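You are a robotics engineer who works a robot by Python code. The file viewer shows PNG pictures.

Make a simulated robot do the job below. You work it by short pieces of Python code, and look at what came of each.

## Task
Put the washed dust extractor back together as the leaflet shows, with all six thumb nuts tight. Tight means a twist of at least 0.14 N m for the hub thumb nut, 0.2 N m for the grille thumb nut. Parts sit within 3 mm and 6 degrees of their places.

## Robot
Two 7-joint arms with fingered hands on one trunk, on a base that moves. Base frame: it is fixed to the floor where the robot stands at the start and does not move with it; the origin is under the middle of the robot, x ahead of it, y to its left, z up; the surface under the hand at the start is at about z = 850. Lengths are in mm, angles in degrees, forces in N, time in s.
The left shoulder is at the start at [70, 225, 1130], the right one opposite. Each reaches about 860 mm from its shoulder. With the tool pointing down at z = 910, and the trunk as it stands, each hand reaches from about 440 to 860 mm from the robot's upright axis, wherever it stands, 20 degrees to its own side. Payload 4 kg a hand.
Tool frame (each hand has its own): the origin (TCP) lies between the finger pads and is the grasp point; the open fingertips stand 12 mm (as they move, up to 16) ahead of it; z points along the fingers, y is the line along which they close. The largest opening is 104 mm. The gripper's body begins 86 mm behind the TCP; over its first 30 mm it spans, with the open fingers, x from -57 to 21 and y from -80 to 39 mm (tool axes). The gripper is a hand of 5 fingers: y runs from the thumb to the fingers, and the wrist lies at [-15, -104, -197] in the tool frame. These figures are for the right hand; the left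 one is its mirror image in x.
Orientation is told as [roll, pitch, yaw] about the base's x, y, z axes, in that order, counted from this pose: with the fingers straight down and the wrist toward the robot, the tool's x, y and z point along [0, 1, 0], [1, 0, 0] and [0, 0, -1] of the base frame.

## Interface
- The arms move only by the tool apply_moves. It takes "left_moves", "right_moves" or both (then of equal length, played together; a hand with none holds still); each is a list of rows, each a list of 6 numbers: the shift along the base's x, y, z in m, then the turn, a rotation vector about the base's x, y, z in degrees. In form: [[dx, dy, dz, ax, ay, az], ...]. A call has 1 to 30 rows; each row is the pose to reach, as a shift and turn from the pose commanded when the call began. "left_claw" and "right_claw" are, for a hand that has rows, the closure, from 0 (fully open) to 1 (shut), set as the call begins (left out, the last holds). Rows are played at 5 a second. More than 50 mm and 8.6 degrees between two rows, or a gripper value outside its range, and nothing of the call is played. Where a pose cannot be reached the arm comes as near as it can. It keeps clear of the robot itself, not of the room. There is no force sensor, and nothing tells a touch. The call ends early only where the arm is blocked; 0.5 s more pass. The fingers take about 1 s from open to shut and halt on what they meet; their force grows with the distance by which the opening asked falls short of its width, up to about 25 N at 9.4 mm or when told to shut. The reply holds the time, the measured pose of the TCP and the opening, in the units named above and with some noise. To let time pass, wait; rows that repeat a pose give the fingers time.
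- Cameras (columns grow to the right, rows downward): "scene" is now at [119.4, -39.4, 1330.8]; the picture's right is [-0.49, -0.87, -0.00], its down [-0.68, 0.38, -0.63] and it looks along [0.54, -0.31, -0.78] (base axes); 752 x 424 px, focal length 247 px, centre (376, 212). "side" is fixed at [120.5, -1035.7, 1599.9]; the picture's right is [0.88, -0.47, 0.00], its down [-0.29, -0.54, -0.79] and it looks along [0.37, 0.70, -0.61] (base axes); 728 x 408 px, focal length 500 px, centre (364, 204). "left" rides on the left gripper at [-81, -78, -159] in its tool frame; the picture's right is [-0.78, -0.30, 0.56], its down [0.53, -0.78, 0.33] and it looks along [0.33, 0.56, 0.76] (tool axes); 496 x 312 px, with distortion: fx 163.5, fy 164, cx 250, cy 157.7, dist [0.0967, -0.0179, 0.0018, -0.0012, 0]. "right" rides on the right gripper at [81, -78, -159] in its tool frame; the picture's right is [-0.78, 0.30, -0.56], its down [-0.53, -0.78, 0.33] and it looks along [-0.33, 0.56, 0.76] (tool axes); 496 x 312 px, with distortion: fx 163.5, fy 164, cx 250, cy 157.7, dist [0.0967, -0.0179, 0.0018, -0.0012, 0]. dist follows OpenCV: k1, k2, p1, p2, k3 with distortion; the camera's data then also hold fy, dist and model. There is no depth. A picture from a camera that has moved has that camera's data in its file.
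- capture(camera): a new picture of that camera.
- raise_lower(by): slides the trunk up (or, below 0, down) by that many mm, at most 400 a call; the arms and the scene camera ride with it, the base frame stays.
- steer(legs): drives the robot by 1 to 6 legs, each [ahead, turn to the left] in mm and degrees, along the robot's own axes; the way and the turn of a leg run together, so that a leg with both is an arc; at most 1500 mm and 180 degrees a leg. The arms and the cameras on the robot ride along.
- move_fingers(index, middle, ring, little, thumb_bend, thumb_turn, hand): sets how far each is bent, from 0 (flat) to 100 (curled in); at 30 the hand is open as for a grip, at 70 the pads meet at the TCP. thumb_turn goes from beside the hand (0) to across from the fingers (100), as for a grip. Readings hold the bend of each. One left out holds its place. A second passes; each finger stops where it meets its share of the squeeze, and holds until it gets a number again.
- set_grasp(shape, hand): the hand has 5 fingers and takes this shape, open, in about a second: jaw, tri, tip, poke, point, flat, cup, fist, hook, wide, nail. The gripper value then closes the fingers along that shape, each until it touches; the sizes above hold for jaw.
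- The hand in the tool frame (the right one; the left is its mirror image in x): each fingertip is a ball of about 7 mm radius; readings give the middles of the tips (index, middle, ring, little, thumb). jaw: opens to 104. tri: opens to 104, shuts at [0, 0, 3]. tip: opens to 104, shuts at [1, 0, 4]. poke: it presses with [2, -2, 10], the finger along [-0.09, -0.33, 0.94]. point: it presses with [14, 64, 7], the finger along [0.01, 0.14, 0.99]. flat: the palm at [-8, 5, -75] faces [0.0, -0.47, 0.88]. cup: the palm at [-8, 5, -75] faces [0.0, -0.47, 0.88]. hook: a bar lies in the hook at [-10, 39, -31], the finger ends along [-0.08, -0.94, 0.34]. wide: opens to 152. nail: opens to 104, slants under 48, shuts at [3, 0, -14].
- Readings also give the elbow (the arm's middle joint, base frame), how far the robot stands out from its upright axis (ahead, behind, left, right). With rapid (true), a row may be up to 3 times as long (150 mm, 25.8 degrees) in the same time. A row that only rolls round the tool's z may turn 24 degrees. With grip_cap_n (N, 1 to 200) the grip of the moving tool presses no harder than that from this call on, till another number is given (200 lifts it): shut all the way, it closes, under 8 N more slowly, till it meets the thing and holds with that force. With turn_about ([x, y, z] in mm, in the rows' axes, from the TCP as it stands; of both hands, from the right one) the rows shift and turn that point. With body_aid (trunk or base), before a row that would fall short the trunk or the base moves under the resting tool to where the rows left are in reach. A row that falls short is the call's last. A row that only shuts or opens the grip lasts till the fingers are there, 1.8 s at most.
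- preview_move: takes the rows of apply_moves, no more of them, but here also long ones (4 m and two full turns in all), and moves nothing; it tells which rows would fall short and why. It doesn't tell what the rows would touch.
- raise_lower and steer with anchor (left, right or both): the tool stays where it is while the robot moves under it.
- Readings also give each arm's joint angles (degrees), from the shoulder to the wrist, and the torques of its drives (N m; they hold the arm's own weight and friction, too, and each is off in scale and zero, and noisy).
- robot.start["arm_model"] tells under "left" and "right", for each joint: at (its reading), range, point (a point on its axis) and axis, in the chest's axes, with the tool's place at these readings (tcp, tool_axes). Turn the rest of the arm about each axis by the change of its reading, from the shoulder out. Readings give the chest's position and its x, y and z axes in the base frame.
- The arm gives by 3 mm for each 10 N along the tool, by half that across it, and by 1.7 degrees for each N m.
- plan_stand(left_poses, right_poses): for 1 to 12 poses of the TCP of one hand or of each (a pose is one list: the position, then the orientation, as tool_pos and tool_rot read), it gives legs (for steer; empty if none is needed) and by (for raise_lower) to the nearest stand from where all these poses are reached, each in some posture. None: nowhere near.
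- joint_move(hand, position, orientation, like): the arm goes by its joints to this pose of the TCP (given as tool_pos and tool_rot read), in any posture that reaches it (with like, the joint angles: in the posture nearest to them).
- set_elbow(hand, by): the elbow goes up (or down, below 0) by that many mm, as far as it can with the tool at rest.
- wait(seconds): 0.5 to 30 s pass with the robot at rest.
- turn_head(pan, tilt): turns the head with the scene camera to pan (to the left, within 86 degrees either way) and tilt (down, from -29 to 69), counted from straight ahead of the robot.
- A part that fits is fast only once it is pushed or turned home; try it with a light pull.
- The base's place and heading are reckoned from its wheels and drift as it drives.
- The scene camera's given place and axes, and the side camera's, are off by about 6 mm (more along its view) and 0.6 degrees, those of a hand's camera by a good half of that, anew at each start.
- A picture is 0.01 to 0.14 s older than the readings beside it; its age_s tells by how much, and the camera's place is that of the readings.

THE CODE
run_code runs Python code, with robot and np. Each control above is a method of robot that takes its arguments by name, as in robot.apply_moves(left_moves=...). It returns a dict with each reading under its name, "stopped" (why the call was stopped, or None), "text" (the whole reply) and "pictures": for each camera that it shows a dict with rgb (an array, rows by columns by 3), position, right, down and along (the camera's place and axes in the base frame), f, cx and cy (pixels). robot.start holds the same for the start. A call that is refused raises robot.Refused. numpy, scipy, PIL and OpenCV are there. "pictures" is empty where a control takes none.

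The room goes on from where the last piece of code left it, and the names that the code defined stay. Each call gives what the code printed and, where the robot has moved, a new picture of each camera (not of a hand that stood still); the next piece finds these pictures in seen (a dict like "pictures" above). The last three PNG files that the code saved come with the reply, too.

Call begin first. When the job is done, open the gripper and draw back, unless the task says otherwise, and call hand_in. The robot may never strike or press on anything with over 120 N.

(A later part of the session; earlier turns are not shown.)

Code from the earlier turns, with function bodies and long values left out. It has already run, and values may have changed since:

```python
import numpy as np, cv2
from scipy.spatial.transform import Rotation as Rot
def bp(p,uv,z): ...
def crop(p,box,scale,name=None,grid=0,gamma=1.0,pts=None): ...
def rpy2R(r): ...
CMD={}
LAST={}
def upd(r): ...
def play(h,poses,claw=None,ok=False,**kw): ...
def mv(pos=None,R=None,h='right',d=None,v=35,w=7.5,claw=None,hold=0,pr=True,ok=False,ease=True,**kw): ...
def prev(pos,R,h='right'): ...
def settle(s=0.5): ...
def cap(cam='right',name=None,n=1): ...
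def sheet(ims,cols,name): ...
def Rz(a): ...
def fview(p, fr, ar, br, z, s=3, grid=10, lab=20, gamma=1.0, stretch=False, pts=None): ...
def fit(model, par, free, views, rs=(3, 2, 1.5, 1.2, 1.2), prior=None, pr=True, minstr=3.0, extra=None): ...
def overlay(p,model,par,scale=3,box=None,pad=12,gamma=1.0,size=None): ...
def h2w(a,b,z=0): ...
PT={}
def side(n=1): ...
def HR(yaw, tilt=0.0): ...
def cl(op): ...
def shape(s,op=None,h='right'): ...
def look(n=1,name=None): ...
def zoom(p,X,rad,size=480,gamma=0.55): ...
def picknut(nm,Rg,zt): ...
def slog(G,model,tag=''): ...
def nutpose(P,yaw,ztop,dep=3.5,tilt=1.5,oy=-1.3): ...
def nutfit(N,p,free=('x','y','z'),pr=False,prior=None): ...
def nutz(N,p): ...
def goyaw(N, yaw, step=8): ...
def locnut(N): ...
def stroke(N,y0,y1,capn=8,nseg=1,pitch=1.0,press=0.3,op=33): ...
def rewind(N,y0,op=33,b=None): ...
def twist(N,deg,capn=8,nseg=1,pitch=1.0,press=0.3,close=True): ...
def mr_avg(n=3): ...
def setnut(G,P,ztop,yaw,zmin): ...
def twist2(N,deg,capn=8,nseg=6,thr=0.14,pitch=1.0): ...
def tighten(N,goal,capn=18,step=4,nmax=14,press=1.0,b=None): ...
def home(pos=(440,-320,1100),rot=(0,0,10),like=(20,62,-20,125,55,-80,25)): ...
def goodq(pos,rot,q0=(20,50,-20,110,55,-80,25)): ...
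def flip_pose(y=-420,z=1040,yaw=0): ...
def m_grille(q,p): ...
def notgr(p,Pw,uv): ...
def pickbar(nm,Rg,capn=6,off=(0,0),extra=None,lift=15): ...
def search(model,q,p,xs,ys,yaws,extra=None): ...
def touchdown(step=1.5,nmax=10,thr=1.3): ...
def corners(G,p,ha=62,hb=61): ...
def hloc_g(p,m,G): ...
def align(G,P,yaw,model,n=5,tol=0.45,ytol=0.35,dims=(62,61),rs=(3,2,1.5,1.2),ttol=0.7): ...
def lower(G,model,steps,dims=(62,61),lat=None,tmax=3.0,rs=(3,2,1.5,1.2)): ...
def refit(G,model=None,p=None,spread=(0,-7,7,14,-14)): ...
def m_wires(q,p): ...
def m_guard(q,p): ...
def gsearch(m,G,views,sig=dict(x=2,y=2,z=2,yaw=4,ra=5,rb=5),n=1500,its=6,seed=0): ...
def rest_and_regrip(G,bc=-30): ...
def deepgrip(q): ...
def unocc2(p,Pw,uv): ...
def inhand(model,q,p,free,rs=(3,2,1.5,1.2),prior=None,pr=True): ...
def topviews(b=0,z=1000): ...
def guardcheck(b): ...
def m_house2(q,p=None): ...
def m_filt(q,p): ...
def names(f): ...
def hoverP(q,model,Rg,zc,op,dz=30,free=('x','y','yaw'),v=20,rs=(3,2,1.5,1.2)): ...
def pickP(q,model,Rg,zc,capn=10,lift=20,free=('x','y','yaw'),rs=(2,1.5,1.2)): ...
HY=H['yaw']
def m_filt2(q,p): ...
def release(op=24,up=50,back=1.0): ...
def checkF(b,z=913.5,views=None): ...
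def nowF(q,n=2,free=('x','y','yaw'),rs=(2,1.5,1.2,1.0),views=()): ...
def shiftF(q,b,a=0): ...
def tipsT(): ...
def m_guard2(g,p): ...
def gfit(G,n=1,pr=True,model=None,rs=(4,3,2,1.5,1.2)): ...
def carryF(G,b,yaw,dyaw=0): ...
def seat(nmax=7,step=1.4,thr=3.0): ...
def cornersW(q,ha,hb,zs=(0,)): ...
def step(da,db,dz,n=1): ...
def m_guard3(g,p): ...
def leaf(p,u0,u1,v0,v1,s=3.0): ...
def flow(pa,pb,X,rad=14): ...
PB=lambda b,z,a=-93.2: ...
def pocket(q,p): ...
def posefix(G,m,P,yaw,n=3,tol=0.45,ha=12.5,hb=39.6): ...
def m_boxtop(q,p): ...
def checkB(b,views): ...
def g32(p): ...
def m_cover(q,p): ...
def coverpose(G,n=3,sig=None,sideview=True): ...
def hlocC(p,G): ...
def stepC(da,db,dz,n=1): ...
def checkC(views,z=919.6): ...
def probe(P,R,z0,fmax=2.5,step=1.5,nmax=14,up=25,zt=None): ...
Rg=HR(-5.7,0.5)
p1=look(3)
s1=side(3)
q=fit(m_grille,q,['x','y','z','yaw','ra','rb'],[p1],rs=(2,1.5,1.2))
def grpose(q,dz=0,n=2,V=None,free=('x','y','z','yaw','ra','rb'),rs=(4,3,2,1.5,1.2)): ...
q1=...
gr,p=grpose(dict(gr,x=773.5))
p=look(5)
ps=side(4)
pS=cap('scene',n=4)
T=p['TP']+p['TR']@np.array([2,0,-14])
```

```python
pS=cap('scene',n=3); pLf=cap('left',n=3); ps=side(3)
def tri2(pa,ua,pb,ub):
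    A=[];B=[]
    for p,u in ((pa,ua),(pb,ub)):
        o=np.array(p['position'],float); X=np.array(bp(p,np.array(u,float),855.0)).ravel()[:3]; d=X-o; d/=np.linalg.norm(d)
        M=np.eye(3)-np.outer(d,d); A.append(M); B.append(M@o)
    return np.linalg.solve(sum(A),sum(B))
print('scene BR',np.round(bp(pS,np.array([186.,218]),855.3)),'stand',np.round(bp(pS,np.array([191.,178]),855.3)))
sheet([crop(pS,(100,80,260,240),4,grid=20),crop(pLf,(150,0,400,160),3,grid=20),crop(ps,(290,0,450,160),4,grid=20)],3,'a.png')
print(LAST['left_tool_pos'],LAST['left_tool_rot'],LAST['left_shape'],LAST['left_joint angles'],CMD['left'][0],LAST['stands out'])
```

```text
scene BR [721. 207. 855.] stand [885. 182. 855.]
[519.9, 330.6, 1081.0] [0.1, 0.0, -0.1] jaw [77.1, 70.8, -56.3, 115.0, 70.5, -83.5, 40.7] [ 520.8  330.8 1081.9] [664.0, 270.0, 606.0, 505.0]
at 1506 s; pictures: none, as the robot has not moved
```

View /workdir/runs/start0/a.png

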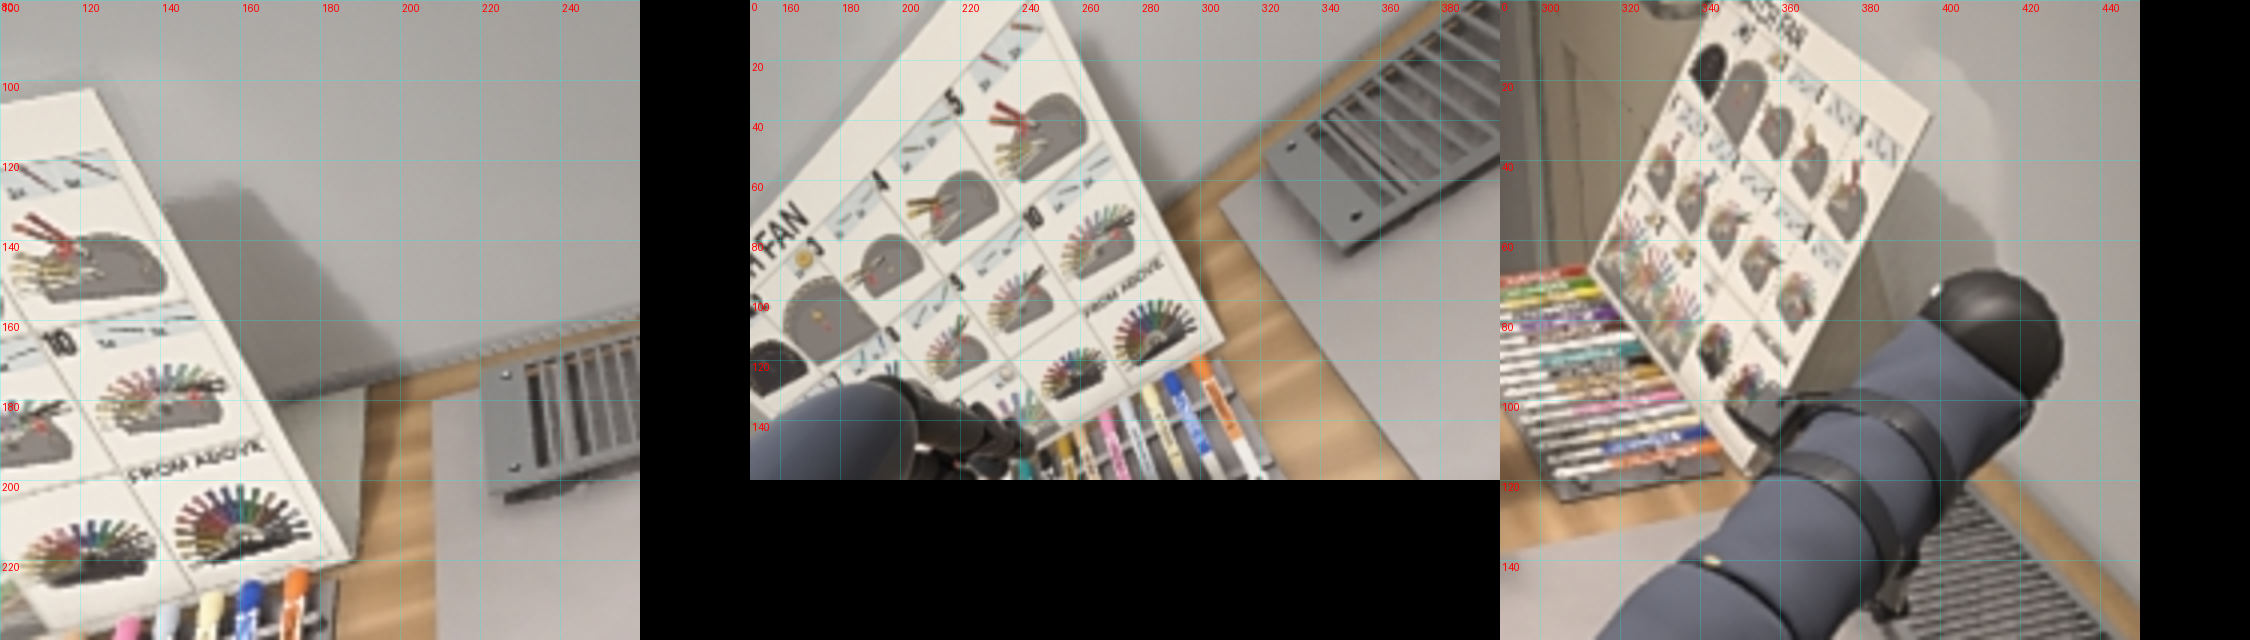

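```python
print('BR',np.round(bp(pS,np.array([189.,219.5]),856)),np.round(bp(pLf,np.array([308.,114]),856)),np.round(bp(ps,np.array([351.,119]),856)))
print('TR',np.round(tri2(pS,(123.3,101.7),ps,(397.5,29))))
mv((640,-130,980),HR(-5.7))
gr,p=grpose(dict(PT['gr'],x=774,y=-45.7,z=877,yaw=-5.7,ra=0,rb=0),free=('x','y','yaw')); PT['gr']=gr
for h in ('right','left'):
    rr=robot.set_grasp(shape='tip',hand=h)
    print(h,rr[h+'_opening'],rr[h+'_fingertips'],rr[h+'_bend'])
mv(d=(0,0,0),claw=cl(80),hold=3,pr=False); print(LAST['right_opening'],LAST['right_fingertips'])
p=look(4)
overlay(p,m_grille,gr,size=700).save('a.png')
```

```text
BR [711. 200. 856.] [732. 217. 856.] [726. 203. 856.]
TR [ 873.  191. 1109.]
 r pos [ 639.9 -131.4  979.8] rot [-0.1, -0.2, -5.9] dev [-0.1 -1.4 -0.2] [-0.1 -0.2 -0.2] open 19.8 q [79, 32, -75, 92, 48, -82, 63] 
[773.94, -45.09, 877.0, -5.8, 0.0, 0.0] rel [ 99.1 124.3 103.5] res 0.10 n 154 op 19.8
right 93.9 [[-0.3, 53.8, 4.1], [-9.2, -4.0, -47.4], [-25.1, -7.2, -55.4], [-36.3, -7.6, -61.4], [1.2, -57.2, 2.2]] [33.0, 93.0, 95.0, 96.0, 35.0, 98.0]
left 103.3 [[-0.4, 57.5, 3.0], [8.9, -4.1, -41.4], [24.8, -8.1, -50.5], [35.8, -9.5, -55.4], [0.3, -58.8, 1.9]] [31.0, 90.0, 92.0, 92.0, 30.0, 97.0]
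79.2 [[-0.2, 47.3, 3.6], [-9.2, -4.0, -47.4], [-24.5, -7.3, -56.1], [-37.3, -8.2, -62.3], [0.1, -48.2, 2.9]]
at 1513 s; pictures: scene, right, side, a.png
```

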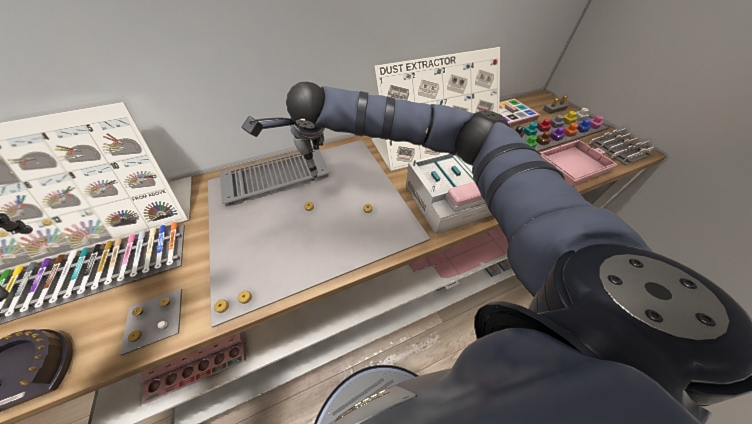

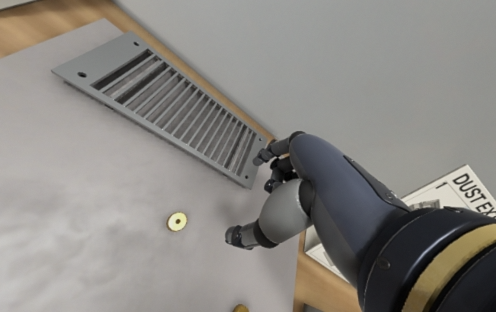

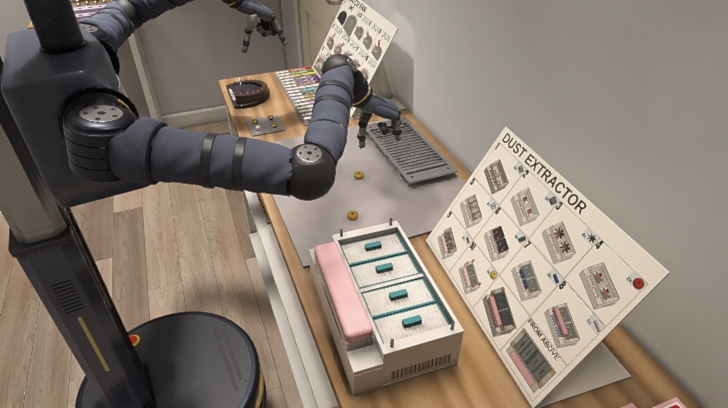

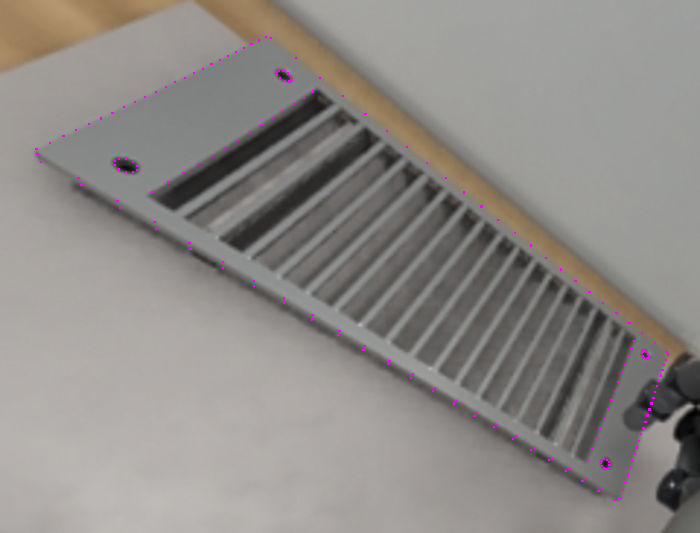

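```python
def g2w(q,a,b,z): return np.array([q['x'],q['y'],0])+Rz(q['yaw'])@np.array([a,b,z])
rr=robot.set_grasp(shape='wide',hand='right'); mv(d=(0,0,0),claw=0.0,hold=3,pr=False,grip_cap_n=10)
Rw=HR(9,0.5)
tipI=np.array([6.9,82.1,-13.5])
Pi=g2w(gr,69+7+4,22,874.2)       # index ball centre, 4 mm behind the far edge
T0=Pi-Rw@tipI; print(T0, prev(T0,Rw))
for nm,t in (('thumb',(-0.1,-84.1,-14.7)),('ring',(-27.3,83.2,-17.6))):
    W=T0+Rw@np.array(t); print(nm,np.round(Rz(-gr['yaw'])@(W-np.array([gr['x'],gr['y'],0])),1))
mv(T0+[-10,0,80],Rw); mv(T0+[0,0,30],Rw,v=12); mv(T0,Rw,v=6)
q1,p=grpose(gr,free=('x','y','z','yaw'),rs=(2,1.5,1.2))
```

```text
[775.9 -50.9 860. ] every row is in reach
right fingertips at the last pose, as now bent (base frame): [[856.0, -33.0, 876.0], [859.0, -50.0, 874.0], [862.0, -67.0, 878.0], [860.0, -85.0, 899.0], [693.0, -63.0, 874.0]]
thumb [-78.9 -27.2 873.9]
ring [ 89.8 -10.8 878.3]
 r pos [765.6 -51.3 940.1] rot [0.0, -0.5, 9.0] dev [-0.3 -0.4  0.1] [-0.  0.  0.] open 152.0 q [80, 7, -75, 43, 55, -59, 30] 
 r pos [774.8 -52.4 890.5] rot [0.0, -0.6, 8.9] dev [-1.1 -1.5  0.5] [ 0.  -0.1 -0.1] open 152.0 q [77, 2, -74, 32, 55, -52, 26] 
 r pos [774.1 -52.1 863.2] rot [0.2, -0.2, 9.0] dev [-1.8 -1.2  3.2] [0.2 0.3 0. ] open 152.0 q [75, -1, -74, 27, 55, -49, 23] 
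[774.27, -45.99, 875.5, -5.73, 0.0, 0.0] rel [  5.7   0.6 -13.8] res 0.12 n 102 op 152.0
at 1520 s; pictures: scene, right, side
```

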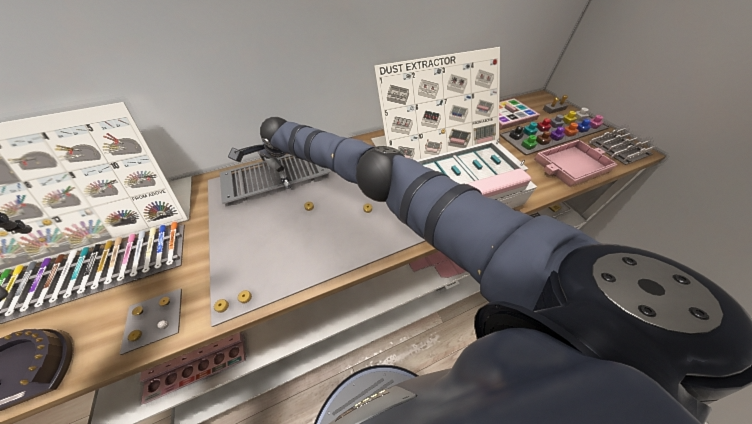

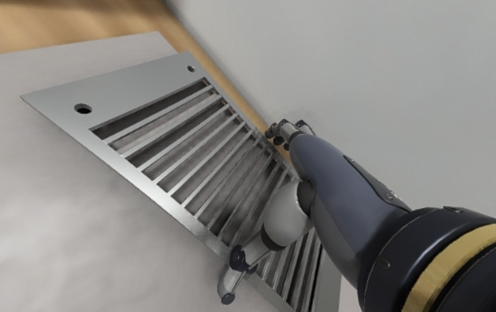

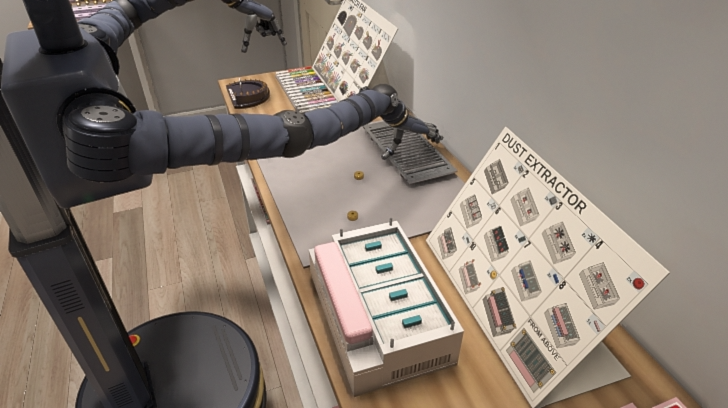

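```python
Rw=HR(9,-4.5); T0=Pi-Rw@tipI
print(np.round(T0+Rw@np.array((-0.1,-84.1,-14.7)),1))
mv(T0,Rw,v=4)
q1,p=grpose(gr,free=('x','y','z','yaw'),rs=(2,1.5,1.2))
dA=Rz(gr['yaw'])@np.array([-1,0,0.])
for k in range(3):
    mv(d=dA*(6 if k==0 else 5),v=4)
    q1,p=grpose(dict(q1,x=q1['x']-(1.5 if k==0 else 4),yaw=q1['yaw']+(0.8 if k==0 else 2)),free=('x','y','z','yaw'),rs=(5,4,3,2,1.5,1.2))
overlay(p,m_grille,q1,size=800).save('a.png')
```

```text
[693.3 -64.1 888.4]
 r pos [771.9 -52.7 866.6] rot [-0.1, 3.8, 8.8] dev [-3.1 -1.6 -0.6] [ 0.  -0.7 -0.2] open 152.0 q [80, -12, -67, 2, 60, -48, 7] 
[774.36, -46.44, 877.73, -5.62, 0.0, 0.0] rel [  5.3   1.1 -11.2] res 0.18 n 100 op 152.0
 r pos [767.2 -51.4 864.8] rot [-0.1, 3.8, 8.8] dev [-1.8 -0.9 -2.4] [ 0.  -0.7 -0.2] open 152.0 q [77, -3, -74, 23, 59, -52, 20] 
[773.09, -45.36, 877.68, -5.25, 0.0, 0.0] rel [  5.    5.2 -12.1] res 0.12 n 102 op 152.0
 r pos [762.7 -50.2 865. ] rot [-0.1, 3.7, 8.8] dev [-1.3 -0.2 -2.2] [ 0.  -0.8 -0.2] open 152.0 q [76, 0, -75, 28, 57, -53, 23] 
[768.11, -44.41, 877.93, -4.83, 0.0, 0.0] rel [  5.5   4.5 -12.3] res 0.17 n 105 op 152.0
 r pos [757.6 -52.4 865. ] rot [-0.1, 3.7, 8.8] dev [-1.4 -3.  -2.2] [ 0.  -0.8 -0.2] open 150.5 q [76, 2, -75, 32, 56, -54, 26] 
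[763.56, -45.24, 877.56, -4.26, 0.0, 0.0] rel [  4.6   5.6 -11.9] res 0.13 n 104 op 150.5
at 1524 s; pictures: scene, right, side, a.png
```

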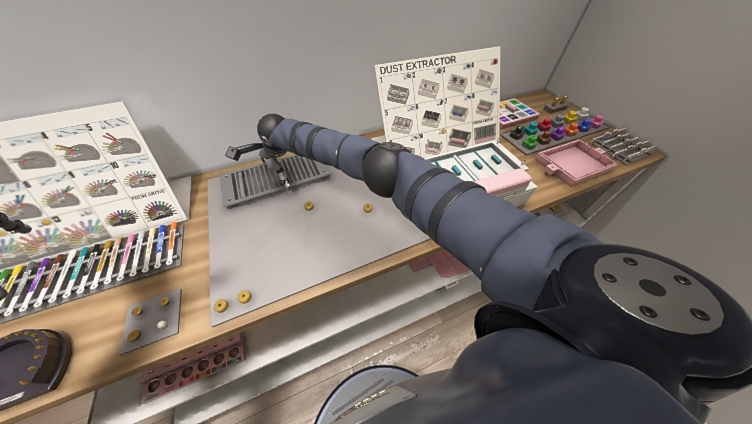

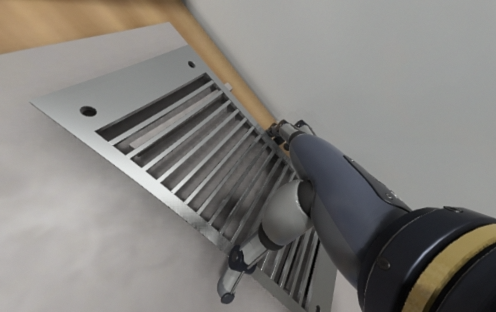

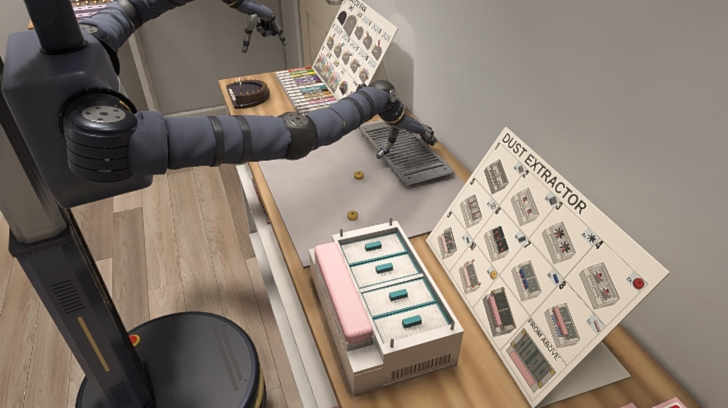

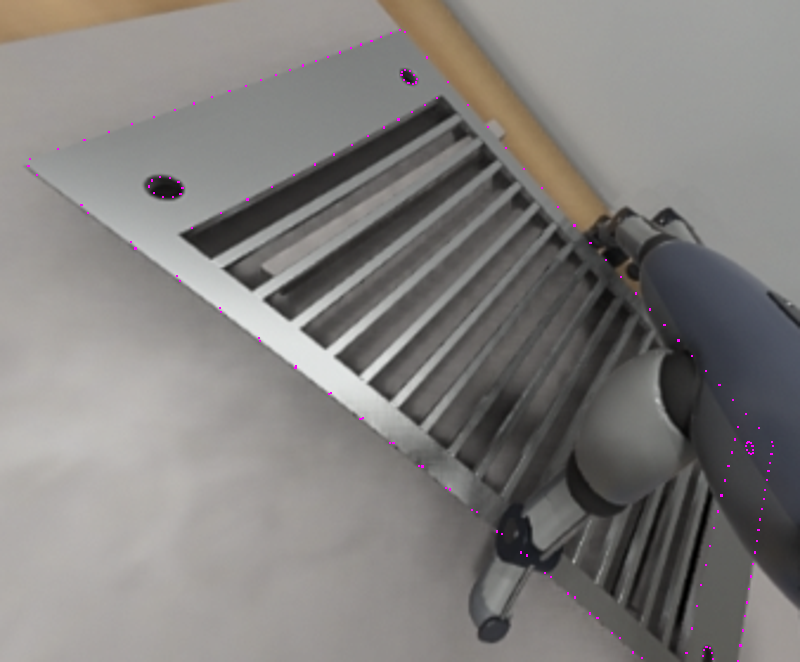

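```python
G0r=(774.0,-45.1,-5.8)
p=look(4)
im=fview(p,G0r,(-100,100),(60,180),872.3,s=5,gamma=0.8); 
ps=side(4)
im2=fview(ps,G0r,(-100,100),(-180,-60),872.3,s=5,gamma=0.8)
sheet([im,im2],2,'a.png')
```

```text
at 1524 s; pictures: a.png
```

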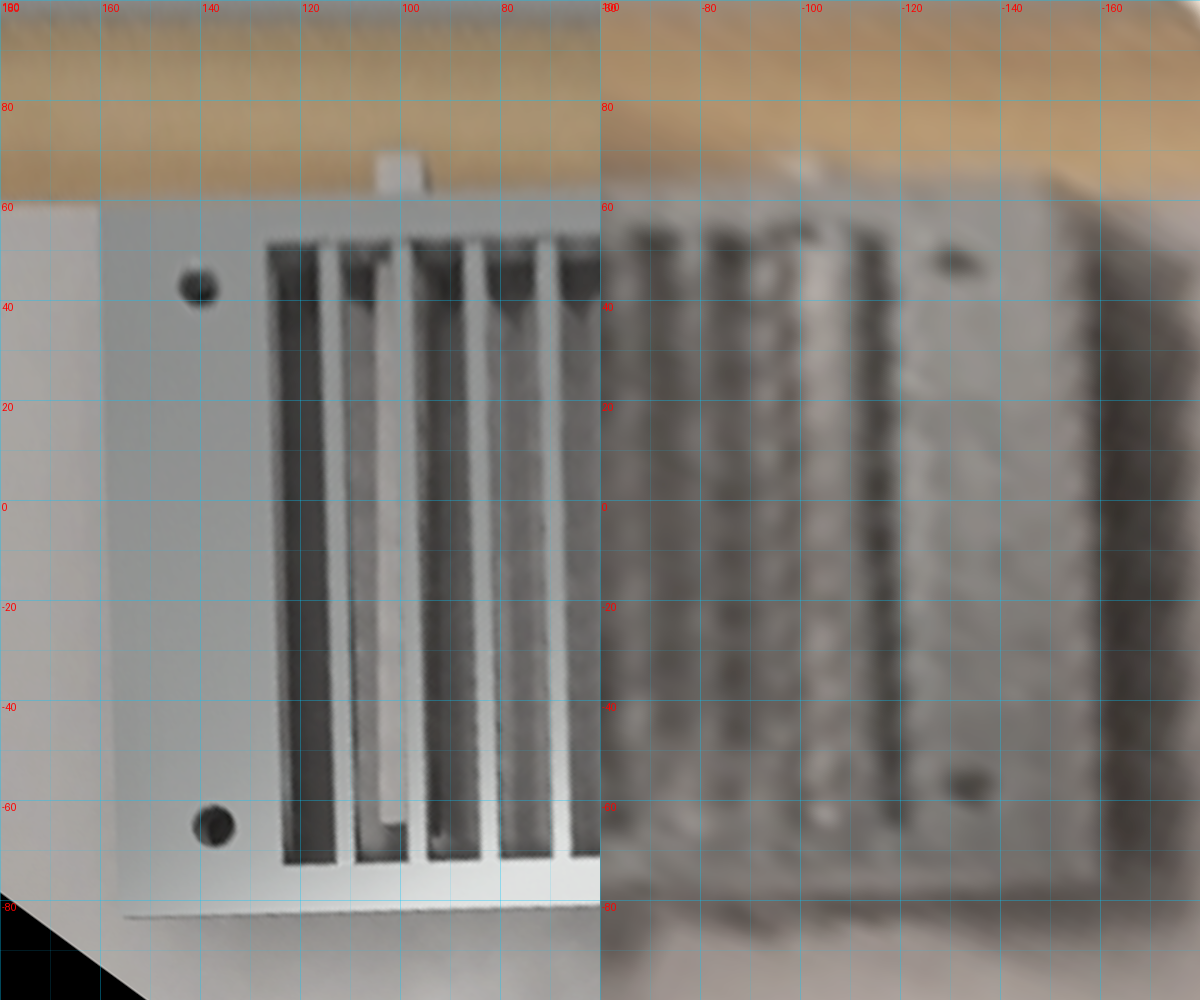

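```python
def gloc(q):
    d=Rz(-G0r[2])@np.array([q['x']-G0r[0],q['y']-G0r[1],0]); return np.round(d[:2],1),round(q['yaw'],2)
mv(d=-dA*4,v=4,pr=False)
Pi=g2w(q1,69+7+4,68,875.0); T0=Pi-Rw@tipI; print(prev(T0,Rw))
mv(T0,Rw,v=8)
q1,p=grpose(q1,free=('x','y','z','yaw'),rs=(3,2,1.5,1.2))
last=None
for k in range(7):
    mv(d=dA*6,v=4,pr=False)
    g_=dict(q1,x=q1['x']-(1 if k==0 else 3.5),yaw=q1['yaw']+(0.6 if k==0 else 1.9))
    q1,p=grpose(g_,free=('x','y','z','yaw'),rs=(5,4,3,2,1.5,1.2)); print('   ',gloc(q1))
    if gloc(q1)[0][0]<-37 or q1['yaw']>8 or q1['_res']>0.3: break
overlay(p,m_grille,q1,size=800).save('a.png')
```

```text
right hand would fall short: row 1 (row 1: the arm is stretched; short by 12.0 mm and 0.0 degrees; the last pose is in reach with the trunk moved by -50.0 mm; with body_aid the robot looks for a place from which the rows are in reach)
right fingertips at the last pose, as now bent (base frame): [[845.0, 14.0, 874.0], [850.0, -2.0, 874.0], [853.0, -19.0, 878.0], [850.0, -37.0, 897.0], [684.0, -17.0, 887.0]]
 r pos [763.7 -16.  865.9] rot [-0.1, 3.7, 8.8] dev [ -3.9 -12.8  -2.1] [ 0.  -0.8 -0.2] open 151.8 q [79, -14, -75, 5, 63, -48, 14] 
[762.74, -46.1, 878.54, -4.58, 0.0, 0.0] rel [-33.5  -7.6 -11.5] res 0.31 n 46 op 151.8
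[761.2, -51.34, 879.34, -3.64, 0.0, 0.0] rel [-39.9  -3.8 -12.4] res 0.17 n 48 op 151.2
    (array([-12.1,  -7.5]), np.float64(-3.64))
[756.25, -51.22, 878.39, -2.23, 0.0, 0.0] rel [-40.2  -3.7 -12. ] res 0.20 n 52 op 151.9
    (array([-17. ,  -7.9]), np.float64(-2.23))
[751.17, -51.49, 878.06, -0.65, 0.0, 0.0] rel [-41.6  -2.2 -11.6] res 0.18 n 52 op 151.6
    (array([-22.1,  -8.7]), np.float64(-0.65))
[746.86, -51.98, 878.69, 0.75, 0.0, 0.0] rel [-43.   -1.  -11.3] res 0.16 n 54 op 151.7
    (array([-26.3,  -9.6]), np.float64(0.75))
[741.49, -51.85, 878.17, 1.81, 0.0, 0.0] rel [-43.2  -0.3 -11.5] res 0.15 n 52 op 151.9
    (array([-31.7, -10. ]), np.float64(1.81))
[738.09, -52.34, 878.29, 2.73, 0.0, 0.0] rel [-44.6   2.1 -12. ] res 0.17 n 53 op 151.9
    (array([-35. , -10.8]), np.float64(2.73))
[735.32, -54.52, 878.1, 4.83, 0.0, 0.0] rel [-48.2   4.1 -11.7] res 0.12 n 62 op 151.9
    (array([-37.5, -13.3]), np.float64(4.83))
at 1535 s; pictures: scene, right, side, a.png
```

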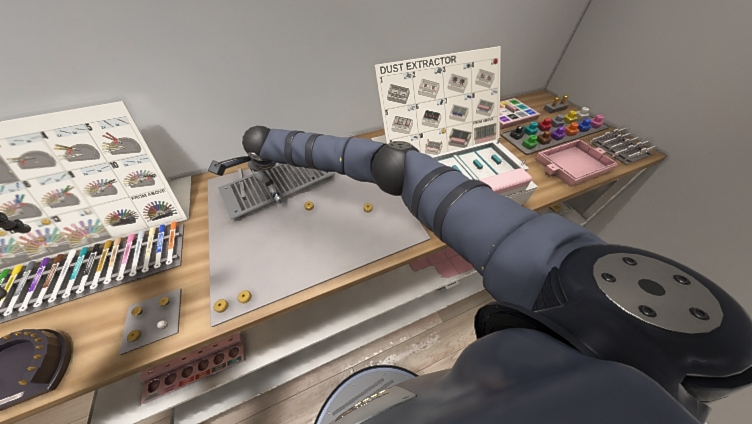

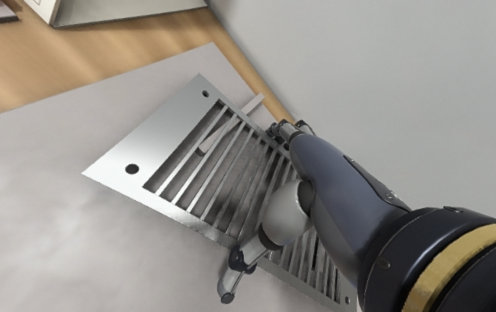

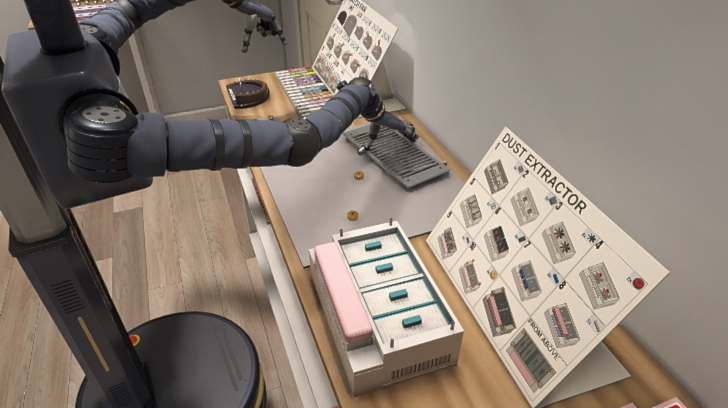

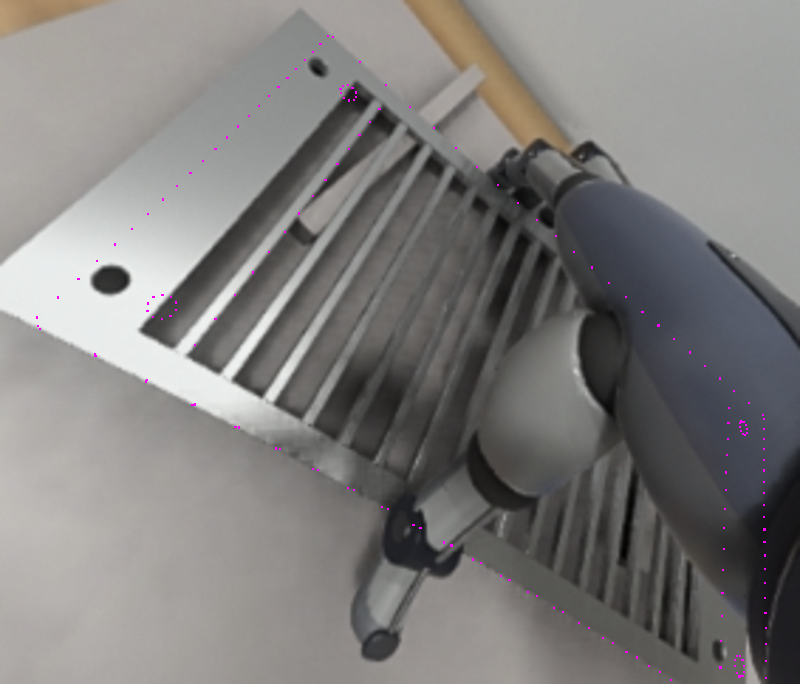

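```python
mv(d=-dA*4,v=4,pr=False); mv(d=(0,0,40),v=10,pr=False)
mv((660,-90,960),HR(5)); rr=robot.set_grasp(shape='tip',hand='right'); mv(d=(0,0,0),claw=cl(80),hold=3,pr=False)
pa=look(4); ps=side(4)
res=[]
for db in (8,12,16):
    P=g2w(q1,0,db,0); q=fit(m_grille,dict(q1,x=P[0],y=P[1],z=877),['x','y','yaw'],[pa],rs=(4,3,2,1.5,1.2)); res.append(q)
q=max(res,key=lambda q:q['_n']/(0.1+q['_res']))
q=fit(m_grille,q,['x','y','z','yaw','ra','rb'],[pa,ps],rs=(1.5,1.2)); print(gloc(q))
gr=dict(q,ra=0,rb=0); PT['gr']=gr
sheet([overlay(pa,m_grille,q,size=800),overlay(ps,m_grille,q,size=700)],2,'a.png')
```

```text
r pos [ 654.9 -102.6  957.9] rot [-0.1, -0.6, 4.9] dev [ -5.1 -12.6  -2.1] [-0.  -0.6 -0.1] open 151.8 q [78, 30, -78, 87, 50, -72, 54] 
x=735.81(0.12) y=-49.70(0.11) yaw=5.32(0.07) n 78 res 0.12
x=734.51(0.12) y=-39.63(0.07) yaw=5.53(0.06) n 117 res 0.19
x=734.51(0.12) y=-39.63(0.07) yaw=5.53(0.06) n 116 res 0.18
x=733.49(0.18) y=-39.88(0.20) z=877.02(0.29) yaw=5.32(0.06) ra=0.11(0.08) rb=-0.55(0.14) n 255 res 0.30
(array([-40.8,   1.1]), np.float64(5.32))
at 1542 s; pictures: scene, right, side, a.png
```

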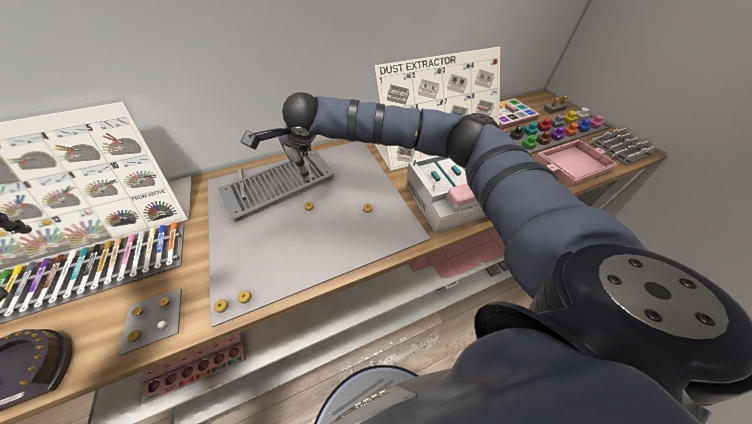

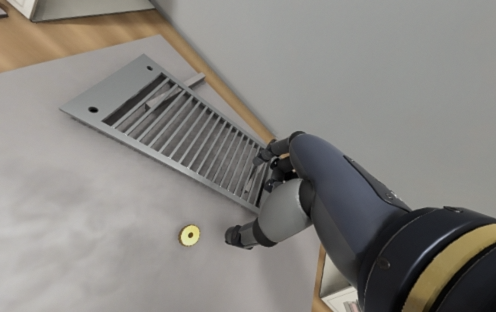

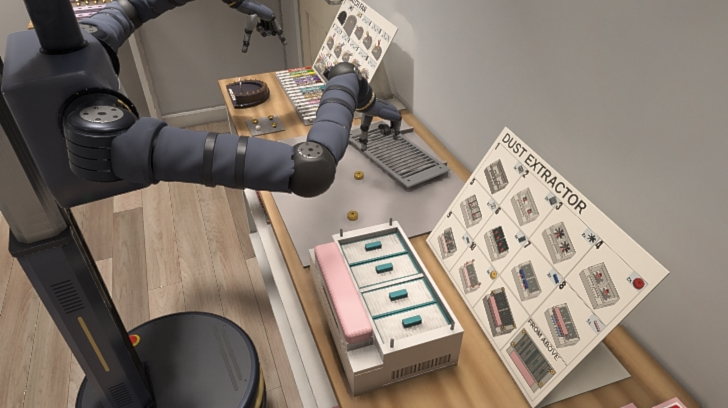

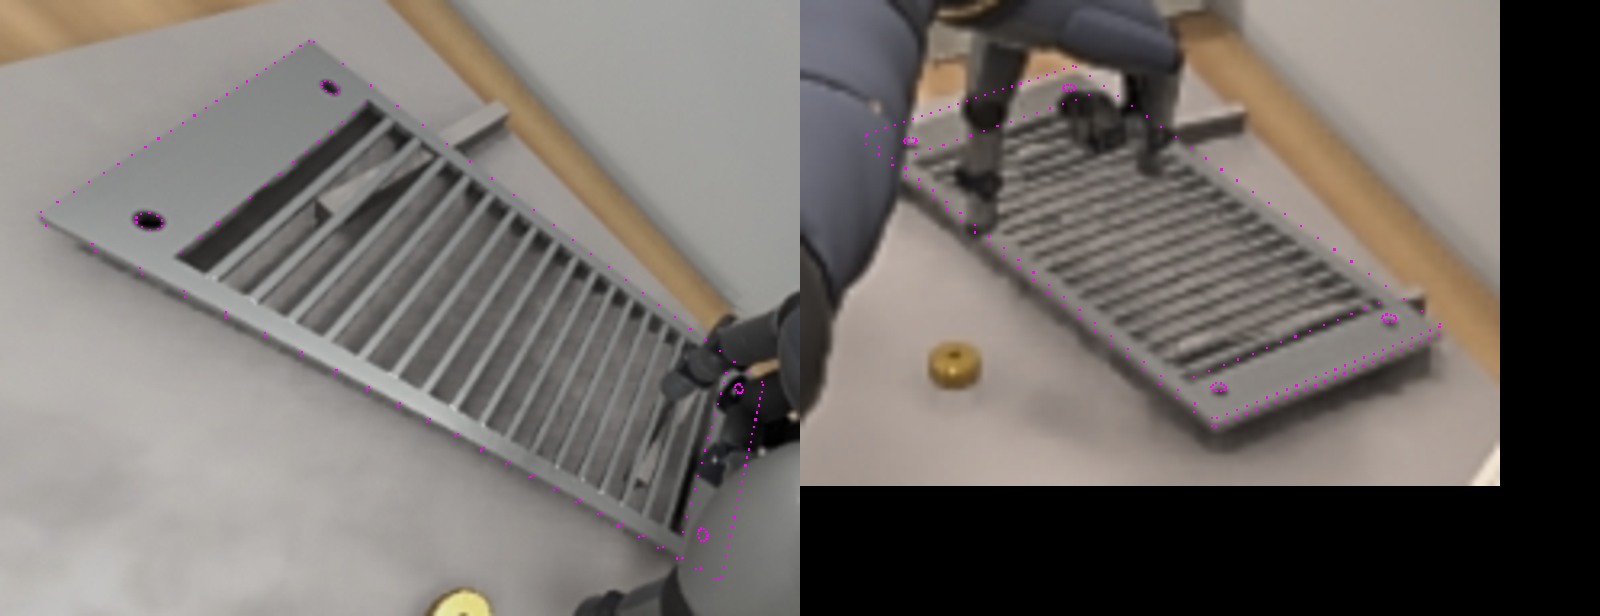

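```python
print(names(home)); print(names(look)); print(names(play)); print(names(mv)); print(type(CMD['right']),CMD['right'])
```

```text
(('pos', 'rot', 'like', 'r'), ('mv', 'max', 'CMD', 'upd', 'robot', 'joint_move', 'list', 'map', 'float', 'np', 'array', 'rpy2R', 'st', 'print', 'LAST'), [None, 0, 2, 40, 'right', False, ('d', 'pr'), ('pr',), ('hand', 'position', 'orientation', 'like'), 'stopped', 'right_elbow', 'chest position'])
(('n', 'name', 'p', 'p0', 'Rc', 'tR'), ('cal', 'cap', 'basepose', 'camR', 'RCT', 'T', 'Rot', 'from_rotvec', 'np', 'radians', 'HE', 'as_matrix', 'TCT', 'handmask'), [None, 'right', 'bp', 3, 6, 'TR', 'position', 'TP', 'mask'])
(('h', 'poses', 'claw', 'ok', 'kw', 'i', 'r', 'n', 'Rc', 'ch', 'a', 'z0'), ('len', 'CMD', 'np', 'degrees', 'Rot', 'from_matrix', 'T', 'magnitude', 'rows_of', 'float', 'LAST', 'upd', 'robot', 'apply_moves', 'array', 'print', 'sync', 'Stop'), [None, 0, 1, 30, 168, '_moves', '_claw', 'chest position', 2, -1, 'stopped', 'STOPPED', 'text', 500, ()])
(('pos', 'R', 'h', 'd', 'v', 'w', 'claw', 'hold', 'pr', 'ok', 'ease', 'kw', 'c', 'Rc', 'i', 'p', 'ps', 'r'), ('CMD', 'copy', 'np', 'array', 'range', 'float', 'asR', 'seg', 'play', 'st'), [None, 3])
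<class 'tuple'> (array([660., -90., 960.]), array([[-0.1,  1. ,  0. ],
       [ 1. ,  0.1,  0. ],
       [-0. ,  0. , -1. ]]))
at 1542 s; pictures: none, as the robot has not moved
```

```python
def jset(h,pos,rot):
    r=robot.joint_move(hand=h,position=[float(v) for v in pos],orientation=[float(v) for v in rot],like=[float(v) for v in LAST[h+'_joint angles']])
    upd(r); CMD[h]=(np.array(pos,float),rpy2R(rot)); print(r['stopped'],r[h+'_tool_pos'],r[h+'_tool_rot'],r[h+'_joint angles'],r['chest position'])
mv(d=(0,0,30),pr=False)
jset('right',(655,-110,1000),(0,0,5))
jset('left',(540,300,1080),(0,0,0))
for k in range(3):
    mv(d=(0,0,-12)); 
for k in range(2):
    mv(d=(0,-10,0),h='left')
pa=look(4)
q=fit(m_grille,gr,['x','y','z','yaw'],[pa],rs=(3,2,1.5,1.2))
```

```text
None [654.3, -109.3, 999.2] [0.2, -0.2, 5.1] [80.8, 30.2, -73.3, 87.6, 53.1, -77.2, 50.7] [0.3, -0.3, 1180.4]
None [539.3, 301.2, 1078.7] [0.1, 0.1, -0.1] [78.3, 63.9, -57.3, 112.5, 67.2, -86.2, 43.5] [-0.3, -0.1, 1180.4]
 r pos [ 655.  -108.8  987.2] rot [0.2, -0.3, 5.1] dev [ 0.   1.2 -0.8] [ 0.2 -0.3  0.1] open 80.5 q [80, 30, -74, 88, 52, -76, 51] 
 r pos [ 654.4 -110.7  974.5] rot [0.2, -0.3, 5.1] dev [-0.6 -0.7 -1.5] [ 0.2 -0.3  0.1] open 80.5 q [78, 30, -74, 88, 51, -75, 51] 
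 r pos [ 655.  -109.9  962.9] rot [0.2, -0.2, 5.0] dev [ 0.   0.1 -1.1] [ 0.2 -0.2  0. ] open 80.5 q [77, 30, -74, 87, 50, -74, 52] 
 l pos [ 540.3  291.7 1078.5] rot [0.1, 0.0, -0.1] dev [ 0.3  1.7 -1.5] [ 0.1 -0.  -0.1] open 103.9 q [78, 63, -58, 113, 67, -87, 45] 
 l pos [ 541.1  280.3 1079.5] rot [0.2, 0.1, -0.1] dev [ 1.1  0.3 -0.5] [ 0.2  0.1 -0.1] open 103.9 q [79, 61, -58, 113, 66, -88, 46] 
x=730.96(0.20) y=-41.41(0.24) z=878.98(0.32) yaw=5.27(0.07) n 78 res 0.14
at 1547 s; pictures: scene, right, left, side
```

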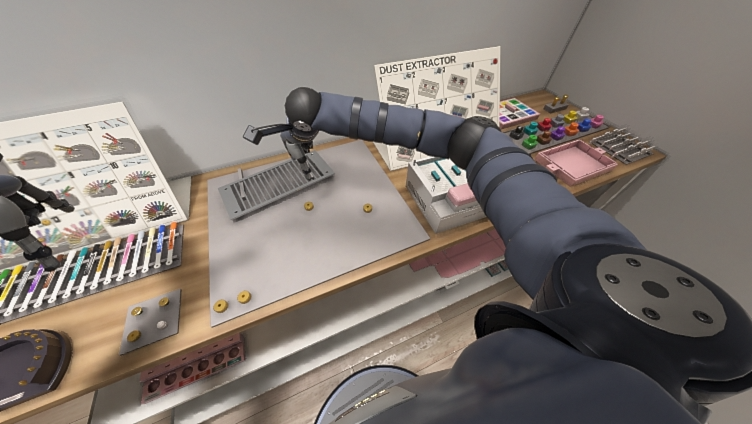

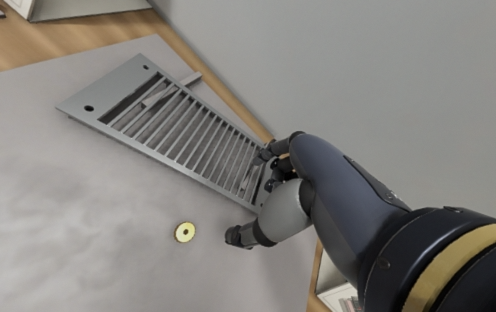

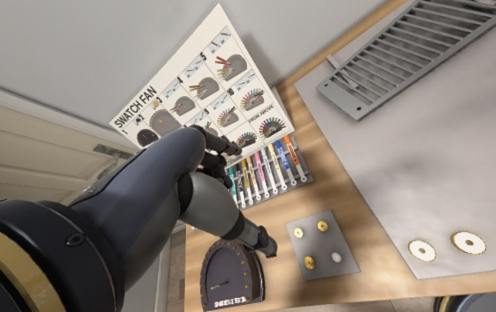

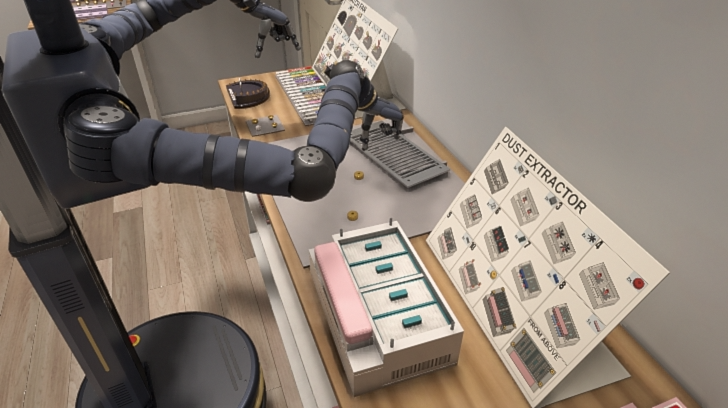

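```python
res=[]
for dx in (-2,0,2):
    for dy in (-3,0,3):
        res.append(fit(m_grille,dict(gr,x=733.5+dx,y=-41+dy,z=877),['x','y','yaw'],[pa],rs=(3,2,1.5,1.2),pr=False))
q=max(res,key=lambda q:q['_n']/(0.1+q['_res'])); print({k:round(float(q[k]),2) for k in ('x','y','z','yaw','_n','_res')}); gr=q; PT['gr']=gr
R0=HR(0,0)
def Rx(d): return Rot.from_euler('x',d,degrees=True).as_matrix()
FK={'right':dict(s=-1,rho=30,a=0,b=160.7,z=-6.4,op=80),'left':dict(s=1,rho=30,a=-16,b=160.7,z=-6.4,op=64)}
FP_=np.array([0,-0.5,3.3])
def fork(h,P,yaw,db=0,dz=0,tilt=(0,0)):
    f=FK[h]; Rp=Rz(yaw)@Rot.from_euler('yx',[tilt[1],tilt[0]],degrees=True).as_matrix()
    R=Rp@Rx(-f['s']*f['rho'])@R0
    return np.array(P,float)+Rp@np.array([f['a'],f['s']*(f['b']+db),f['z']+dz])-R@FP_,R
def rows(h,poses):
    c,Rc=CMD[h]
    return [[float(v) for v in list((p-c)/1000)+list(np.degrees(Rot.from_matrix(R@Rc.T).as_rotvec()))] for p,R in poses]
WP=[((gr['x'],gr['y'],872.4),gr['yaw']),((680,-50,890),3),((600,-80,1000),0),((480,-250,1000),-5),(h2w(0,0,1000),HY),(h2w(0,0,945.3),HY)]
for h in FK:
    ps_=[fork(h,WP[0][0],WP[0][1],db=15,dz=60)]+[fork(h,P,y) for P,y in WP]
    print(h,np.round([p[0] for p in ps_]).tolist())
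    print(robot.preview_move(**{h+'_moves':rows(h,ps_)})['text'][:700])
```

```text
{'x': 733.1, 'y': -44.7, 'z': 877.0, 'yaw': 5.53, '_n': 123.0, '_res': 0.17}
right [[751.0, -221.0, 929.0], [749.0, -206.0, 869.0], [689.0, -212.0, 886.0], [600.0, -242.0, 996.0], [466.0, -412.0, 996.0], [425.0, -671.0, 996.0], [425.0, -671.0, 942.0]]
every row is in reach
right fingertips at the last pose, as now bent (base frame): [[472.0, -676.0, 938.0], [417.0, -702.0, 979.0], [410.0, -718.0, 977.0], [407.0, -732.0, 977.0], [378.0, -662.0, 939.0]]
left [[701.0, 130.0, 929.0], [702.0, 115.0, 869.0], [656.0, 111.0, 886.0], [584.0, 82.0, 996.0], [479.0, -87.0, 996.0], [460.0, -347.0, 996.0], [460.0, -347.0, 942.0]]
left hand would fall short: row 6, 7 (row 6: the arm would meet the other arm; short by 56.0 mm and 1.0 degrees; another posture of the arm reaches the last pose; with body_aid the robot looks for a place from which the rows are in reach)
left fingertips at the last pose, as now bent (base frame): [[517.0, -358.0, 940.0], [461.0, -316.0, 978.0], [461.0, -298.0, 977.0], [462.0, -285.0, 977.0], [401.0, -339.0, 940.0]]
at 1547 s; pictures: scene, side
```

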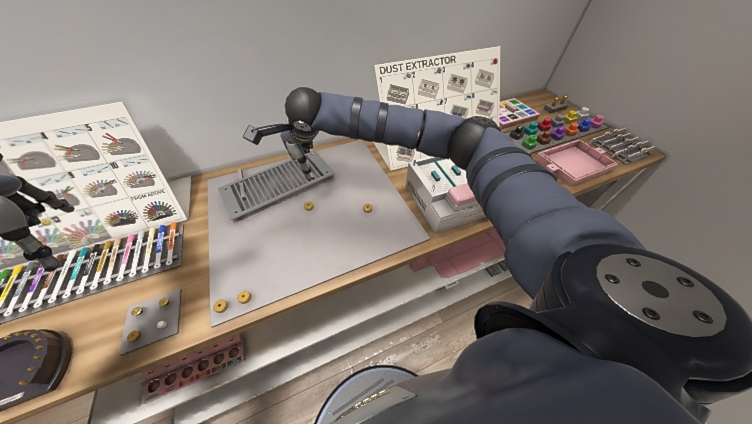

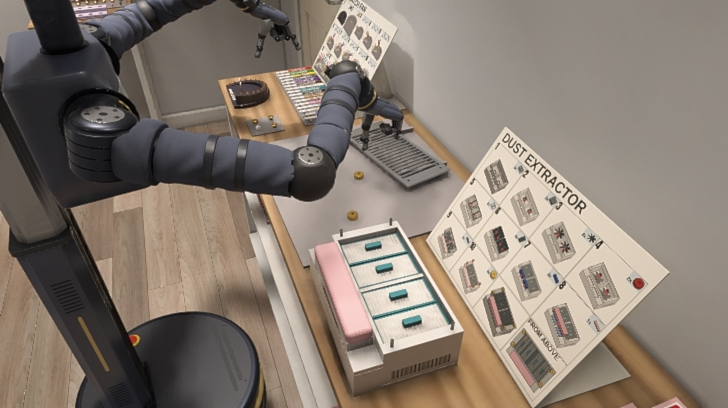

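```python
pp={h:[fork(h,WP[0][0],WP[0][1],db=15,dz=90)]+[fork(h,P,y) for P,y in WP] for h in FK}
print(robot.preview_move(left_moves=rows('left',pp['left']),right_moves=rows('right',pp['right']))['text'][:400])
mv(*fork('right',WP[0][0],WP[0][1],db=12,dz=90),claw=cl(80))
mv((620,140,1020),HR(5),h='left',claw=cl(64))
mv(*fork('left',WP[0][0],WP[0][1],db=0,dz=90),h='left',v=15)
print(LAST['left_fingertips'],LAST['right_fingertips'],LAST['left_elbow'],LAST['right_elbow'])
```

```text
every row is in reach
left fingertips at the last pose, as now bent (base frame): [[517.0, -358.0, 940.0], [461.0, -316.0, 978.0], [461.0, -298.0, 977.0], [462.0, -285.0, 977.0], [401.0, -339.0, 940.0]]
right fingertips at the last pose, as now bent (base frame): [[472.0, -676.0, 938.0], [417.0, -702.0, 979.0], [410.0, -718.0, 977.0], [407.0, -732.0, 977.0], [378.0, -662.0, 939.0]]
 r pos [ 750.1 -218.8  958.2] rot [30.1, 0.1, 5.6] dev [-0.3 -0.6 -0.7] [0.1 0.1 0.1] open 80.5 q [71, 31, -55, 48, 86, -57, 9] 
 l pos [ 621.2  139.1 1020.6] rot [0.0, -0.1, 4.9] dev [ 1.2 -0.9  0.6] [ 0.  -0.1 -0.1] open 65.0 q [79, 34, -68, 97, 50, -89, 61] 
 l pos [701.3 115.1 958.1] rot [-30.3, -0.1, 5.2] dev [-0.7 -0.3 -0.8] [-0.3 -0.1 -0.3] open 65.0 q [66, 33, -60, 79, 58, -55, 55] 
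[[-0.6, 39.3, 4.0], [8.8, -4.3, -46.8], [25.4, -6.5, -55.4], [35.7, -7.5, -62.7], [0.4, -39.3, 4.0]] [[0.3, 47.2, 3.8], [-9.3, -3.4, -48.8], [-24.6, -6.8, -54.8], [-37.7, -7.9, -61.6], [0.1, -48.2, 3.5]] [337.3, 394.1, 1069.8] [353.0, -379.8, 1097.8]
at 1553 s; pictures: scene, right, left, side
```

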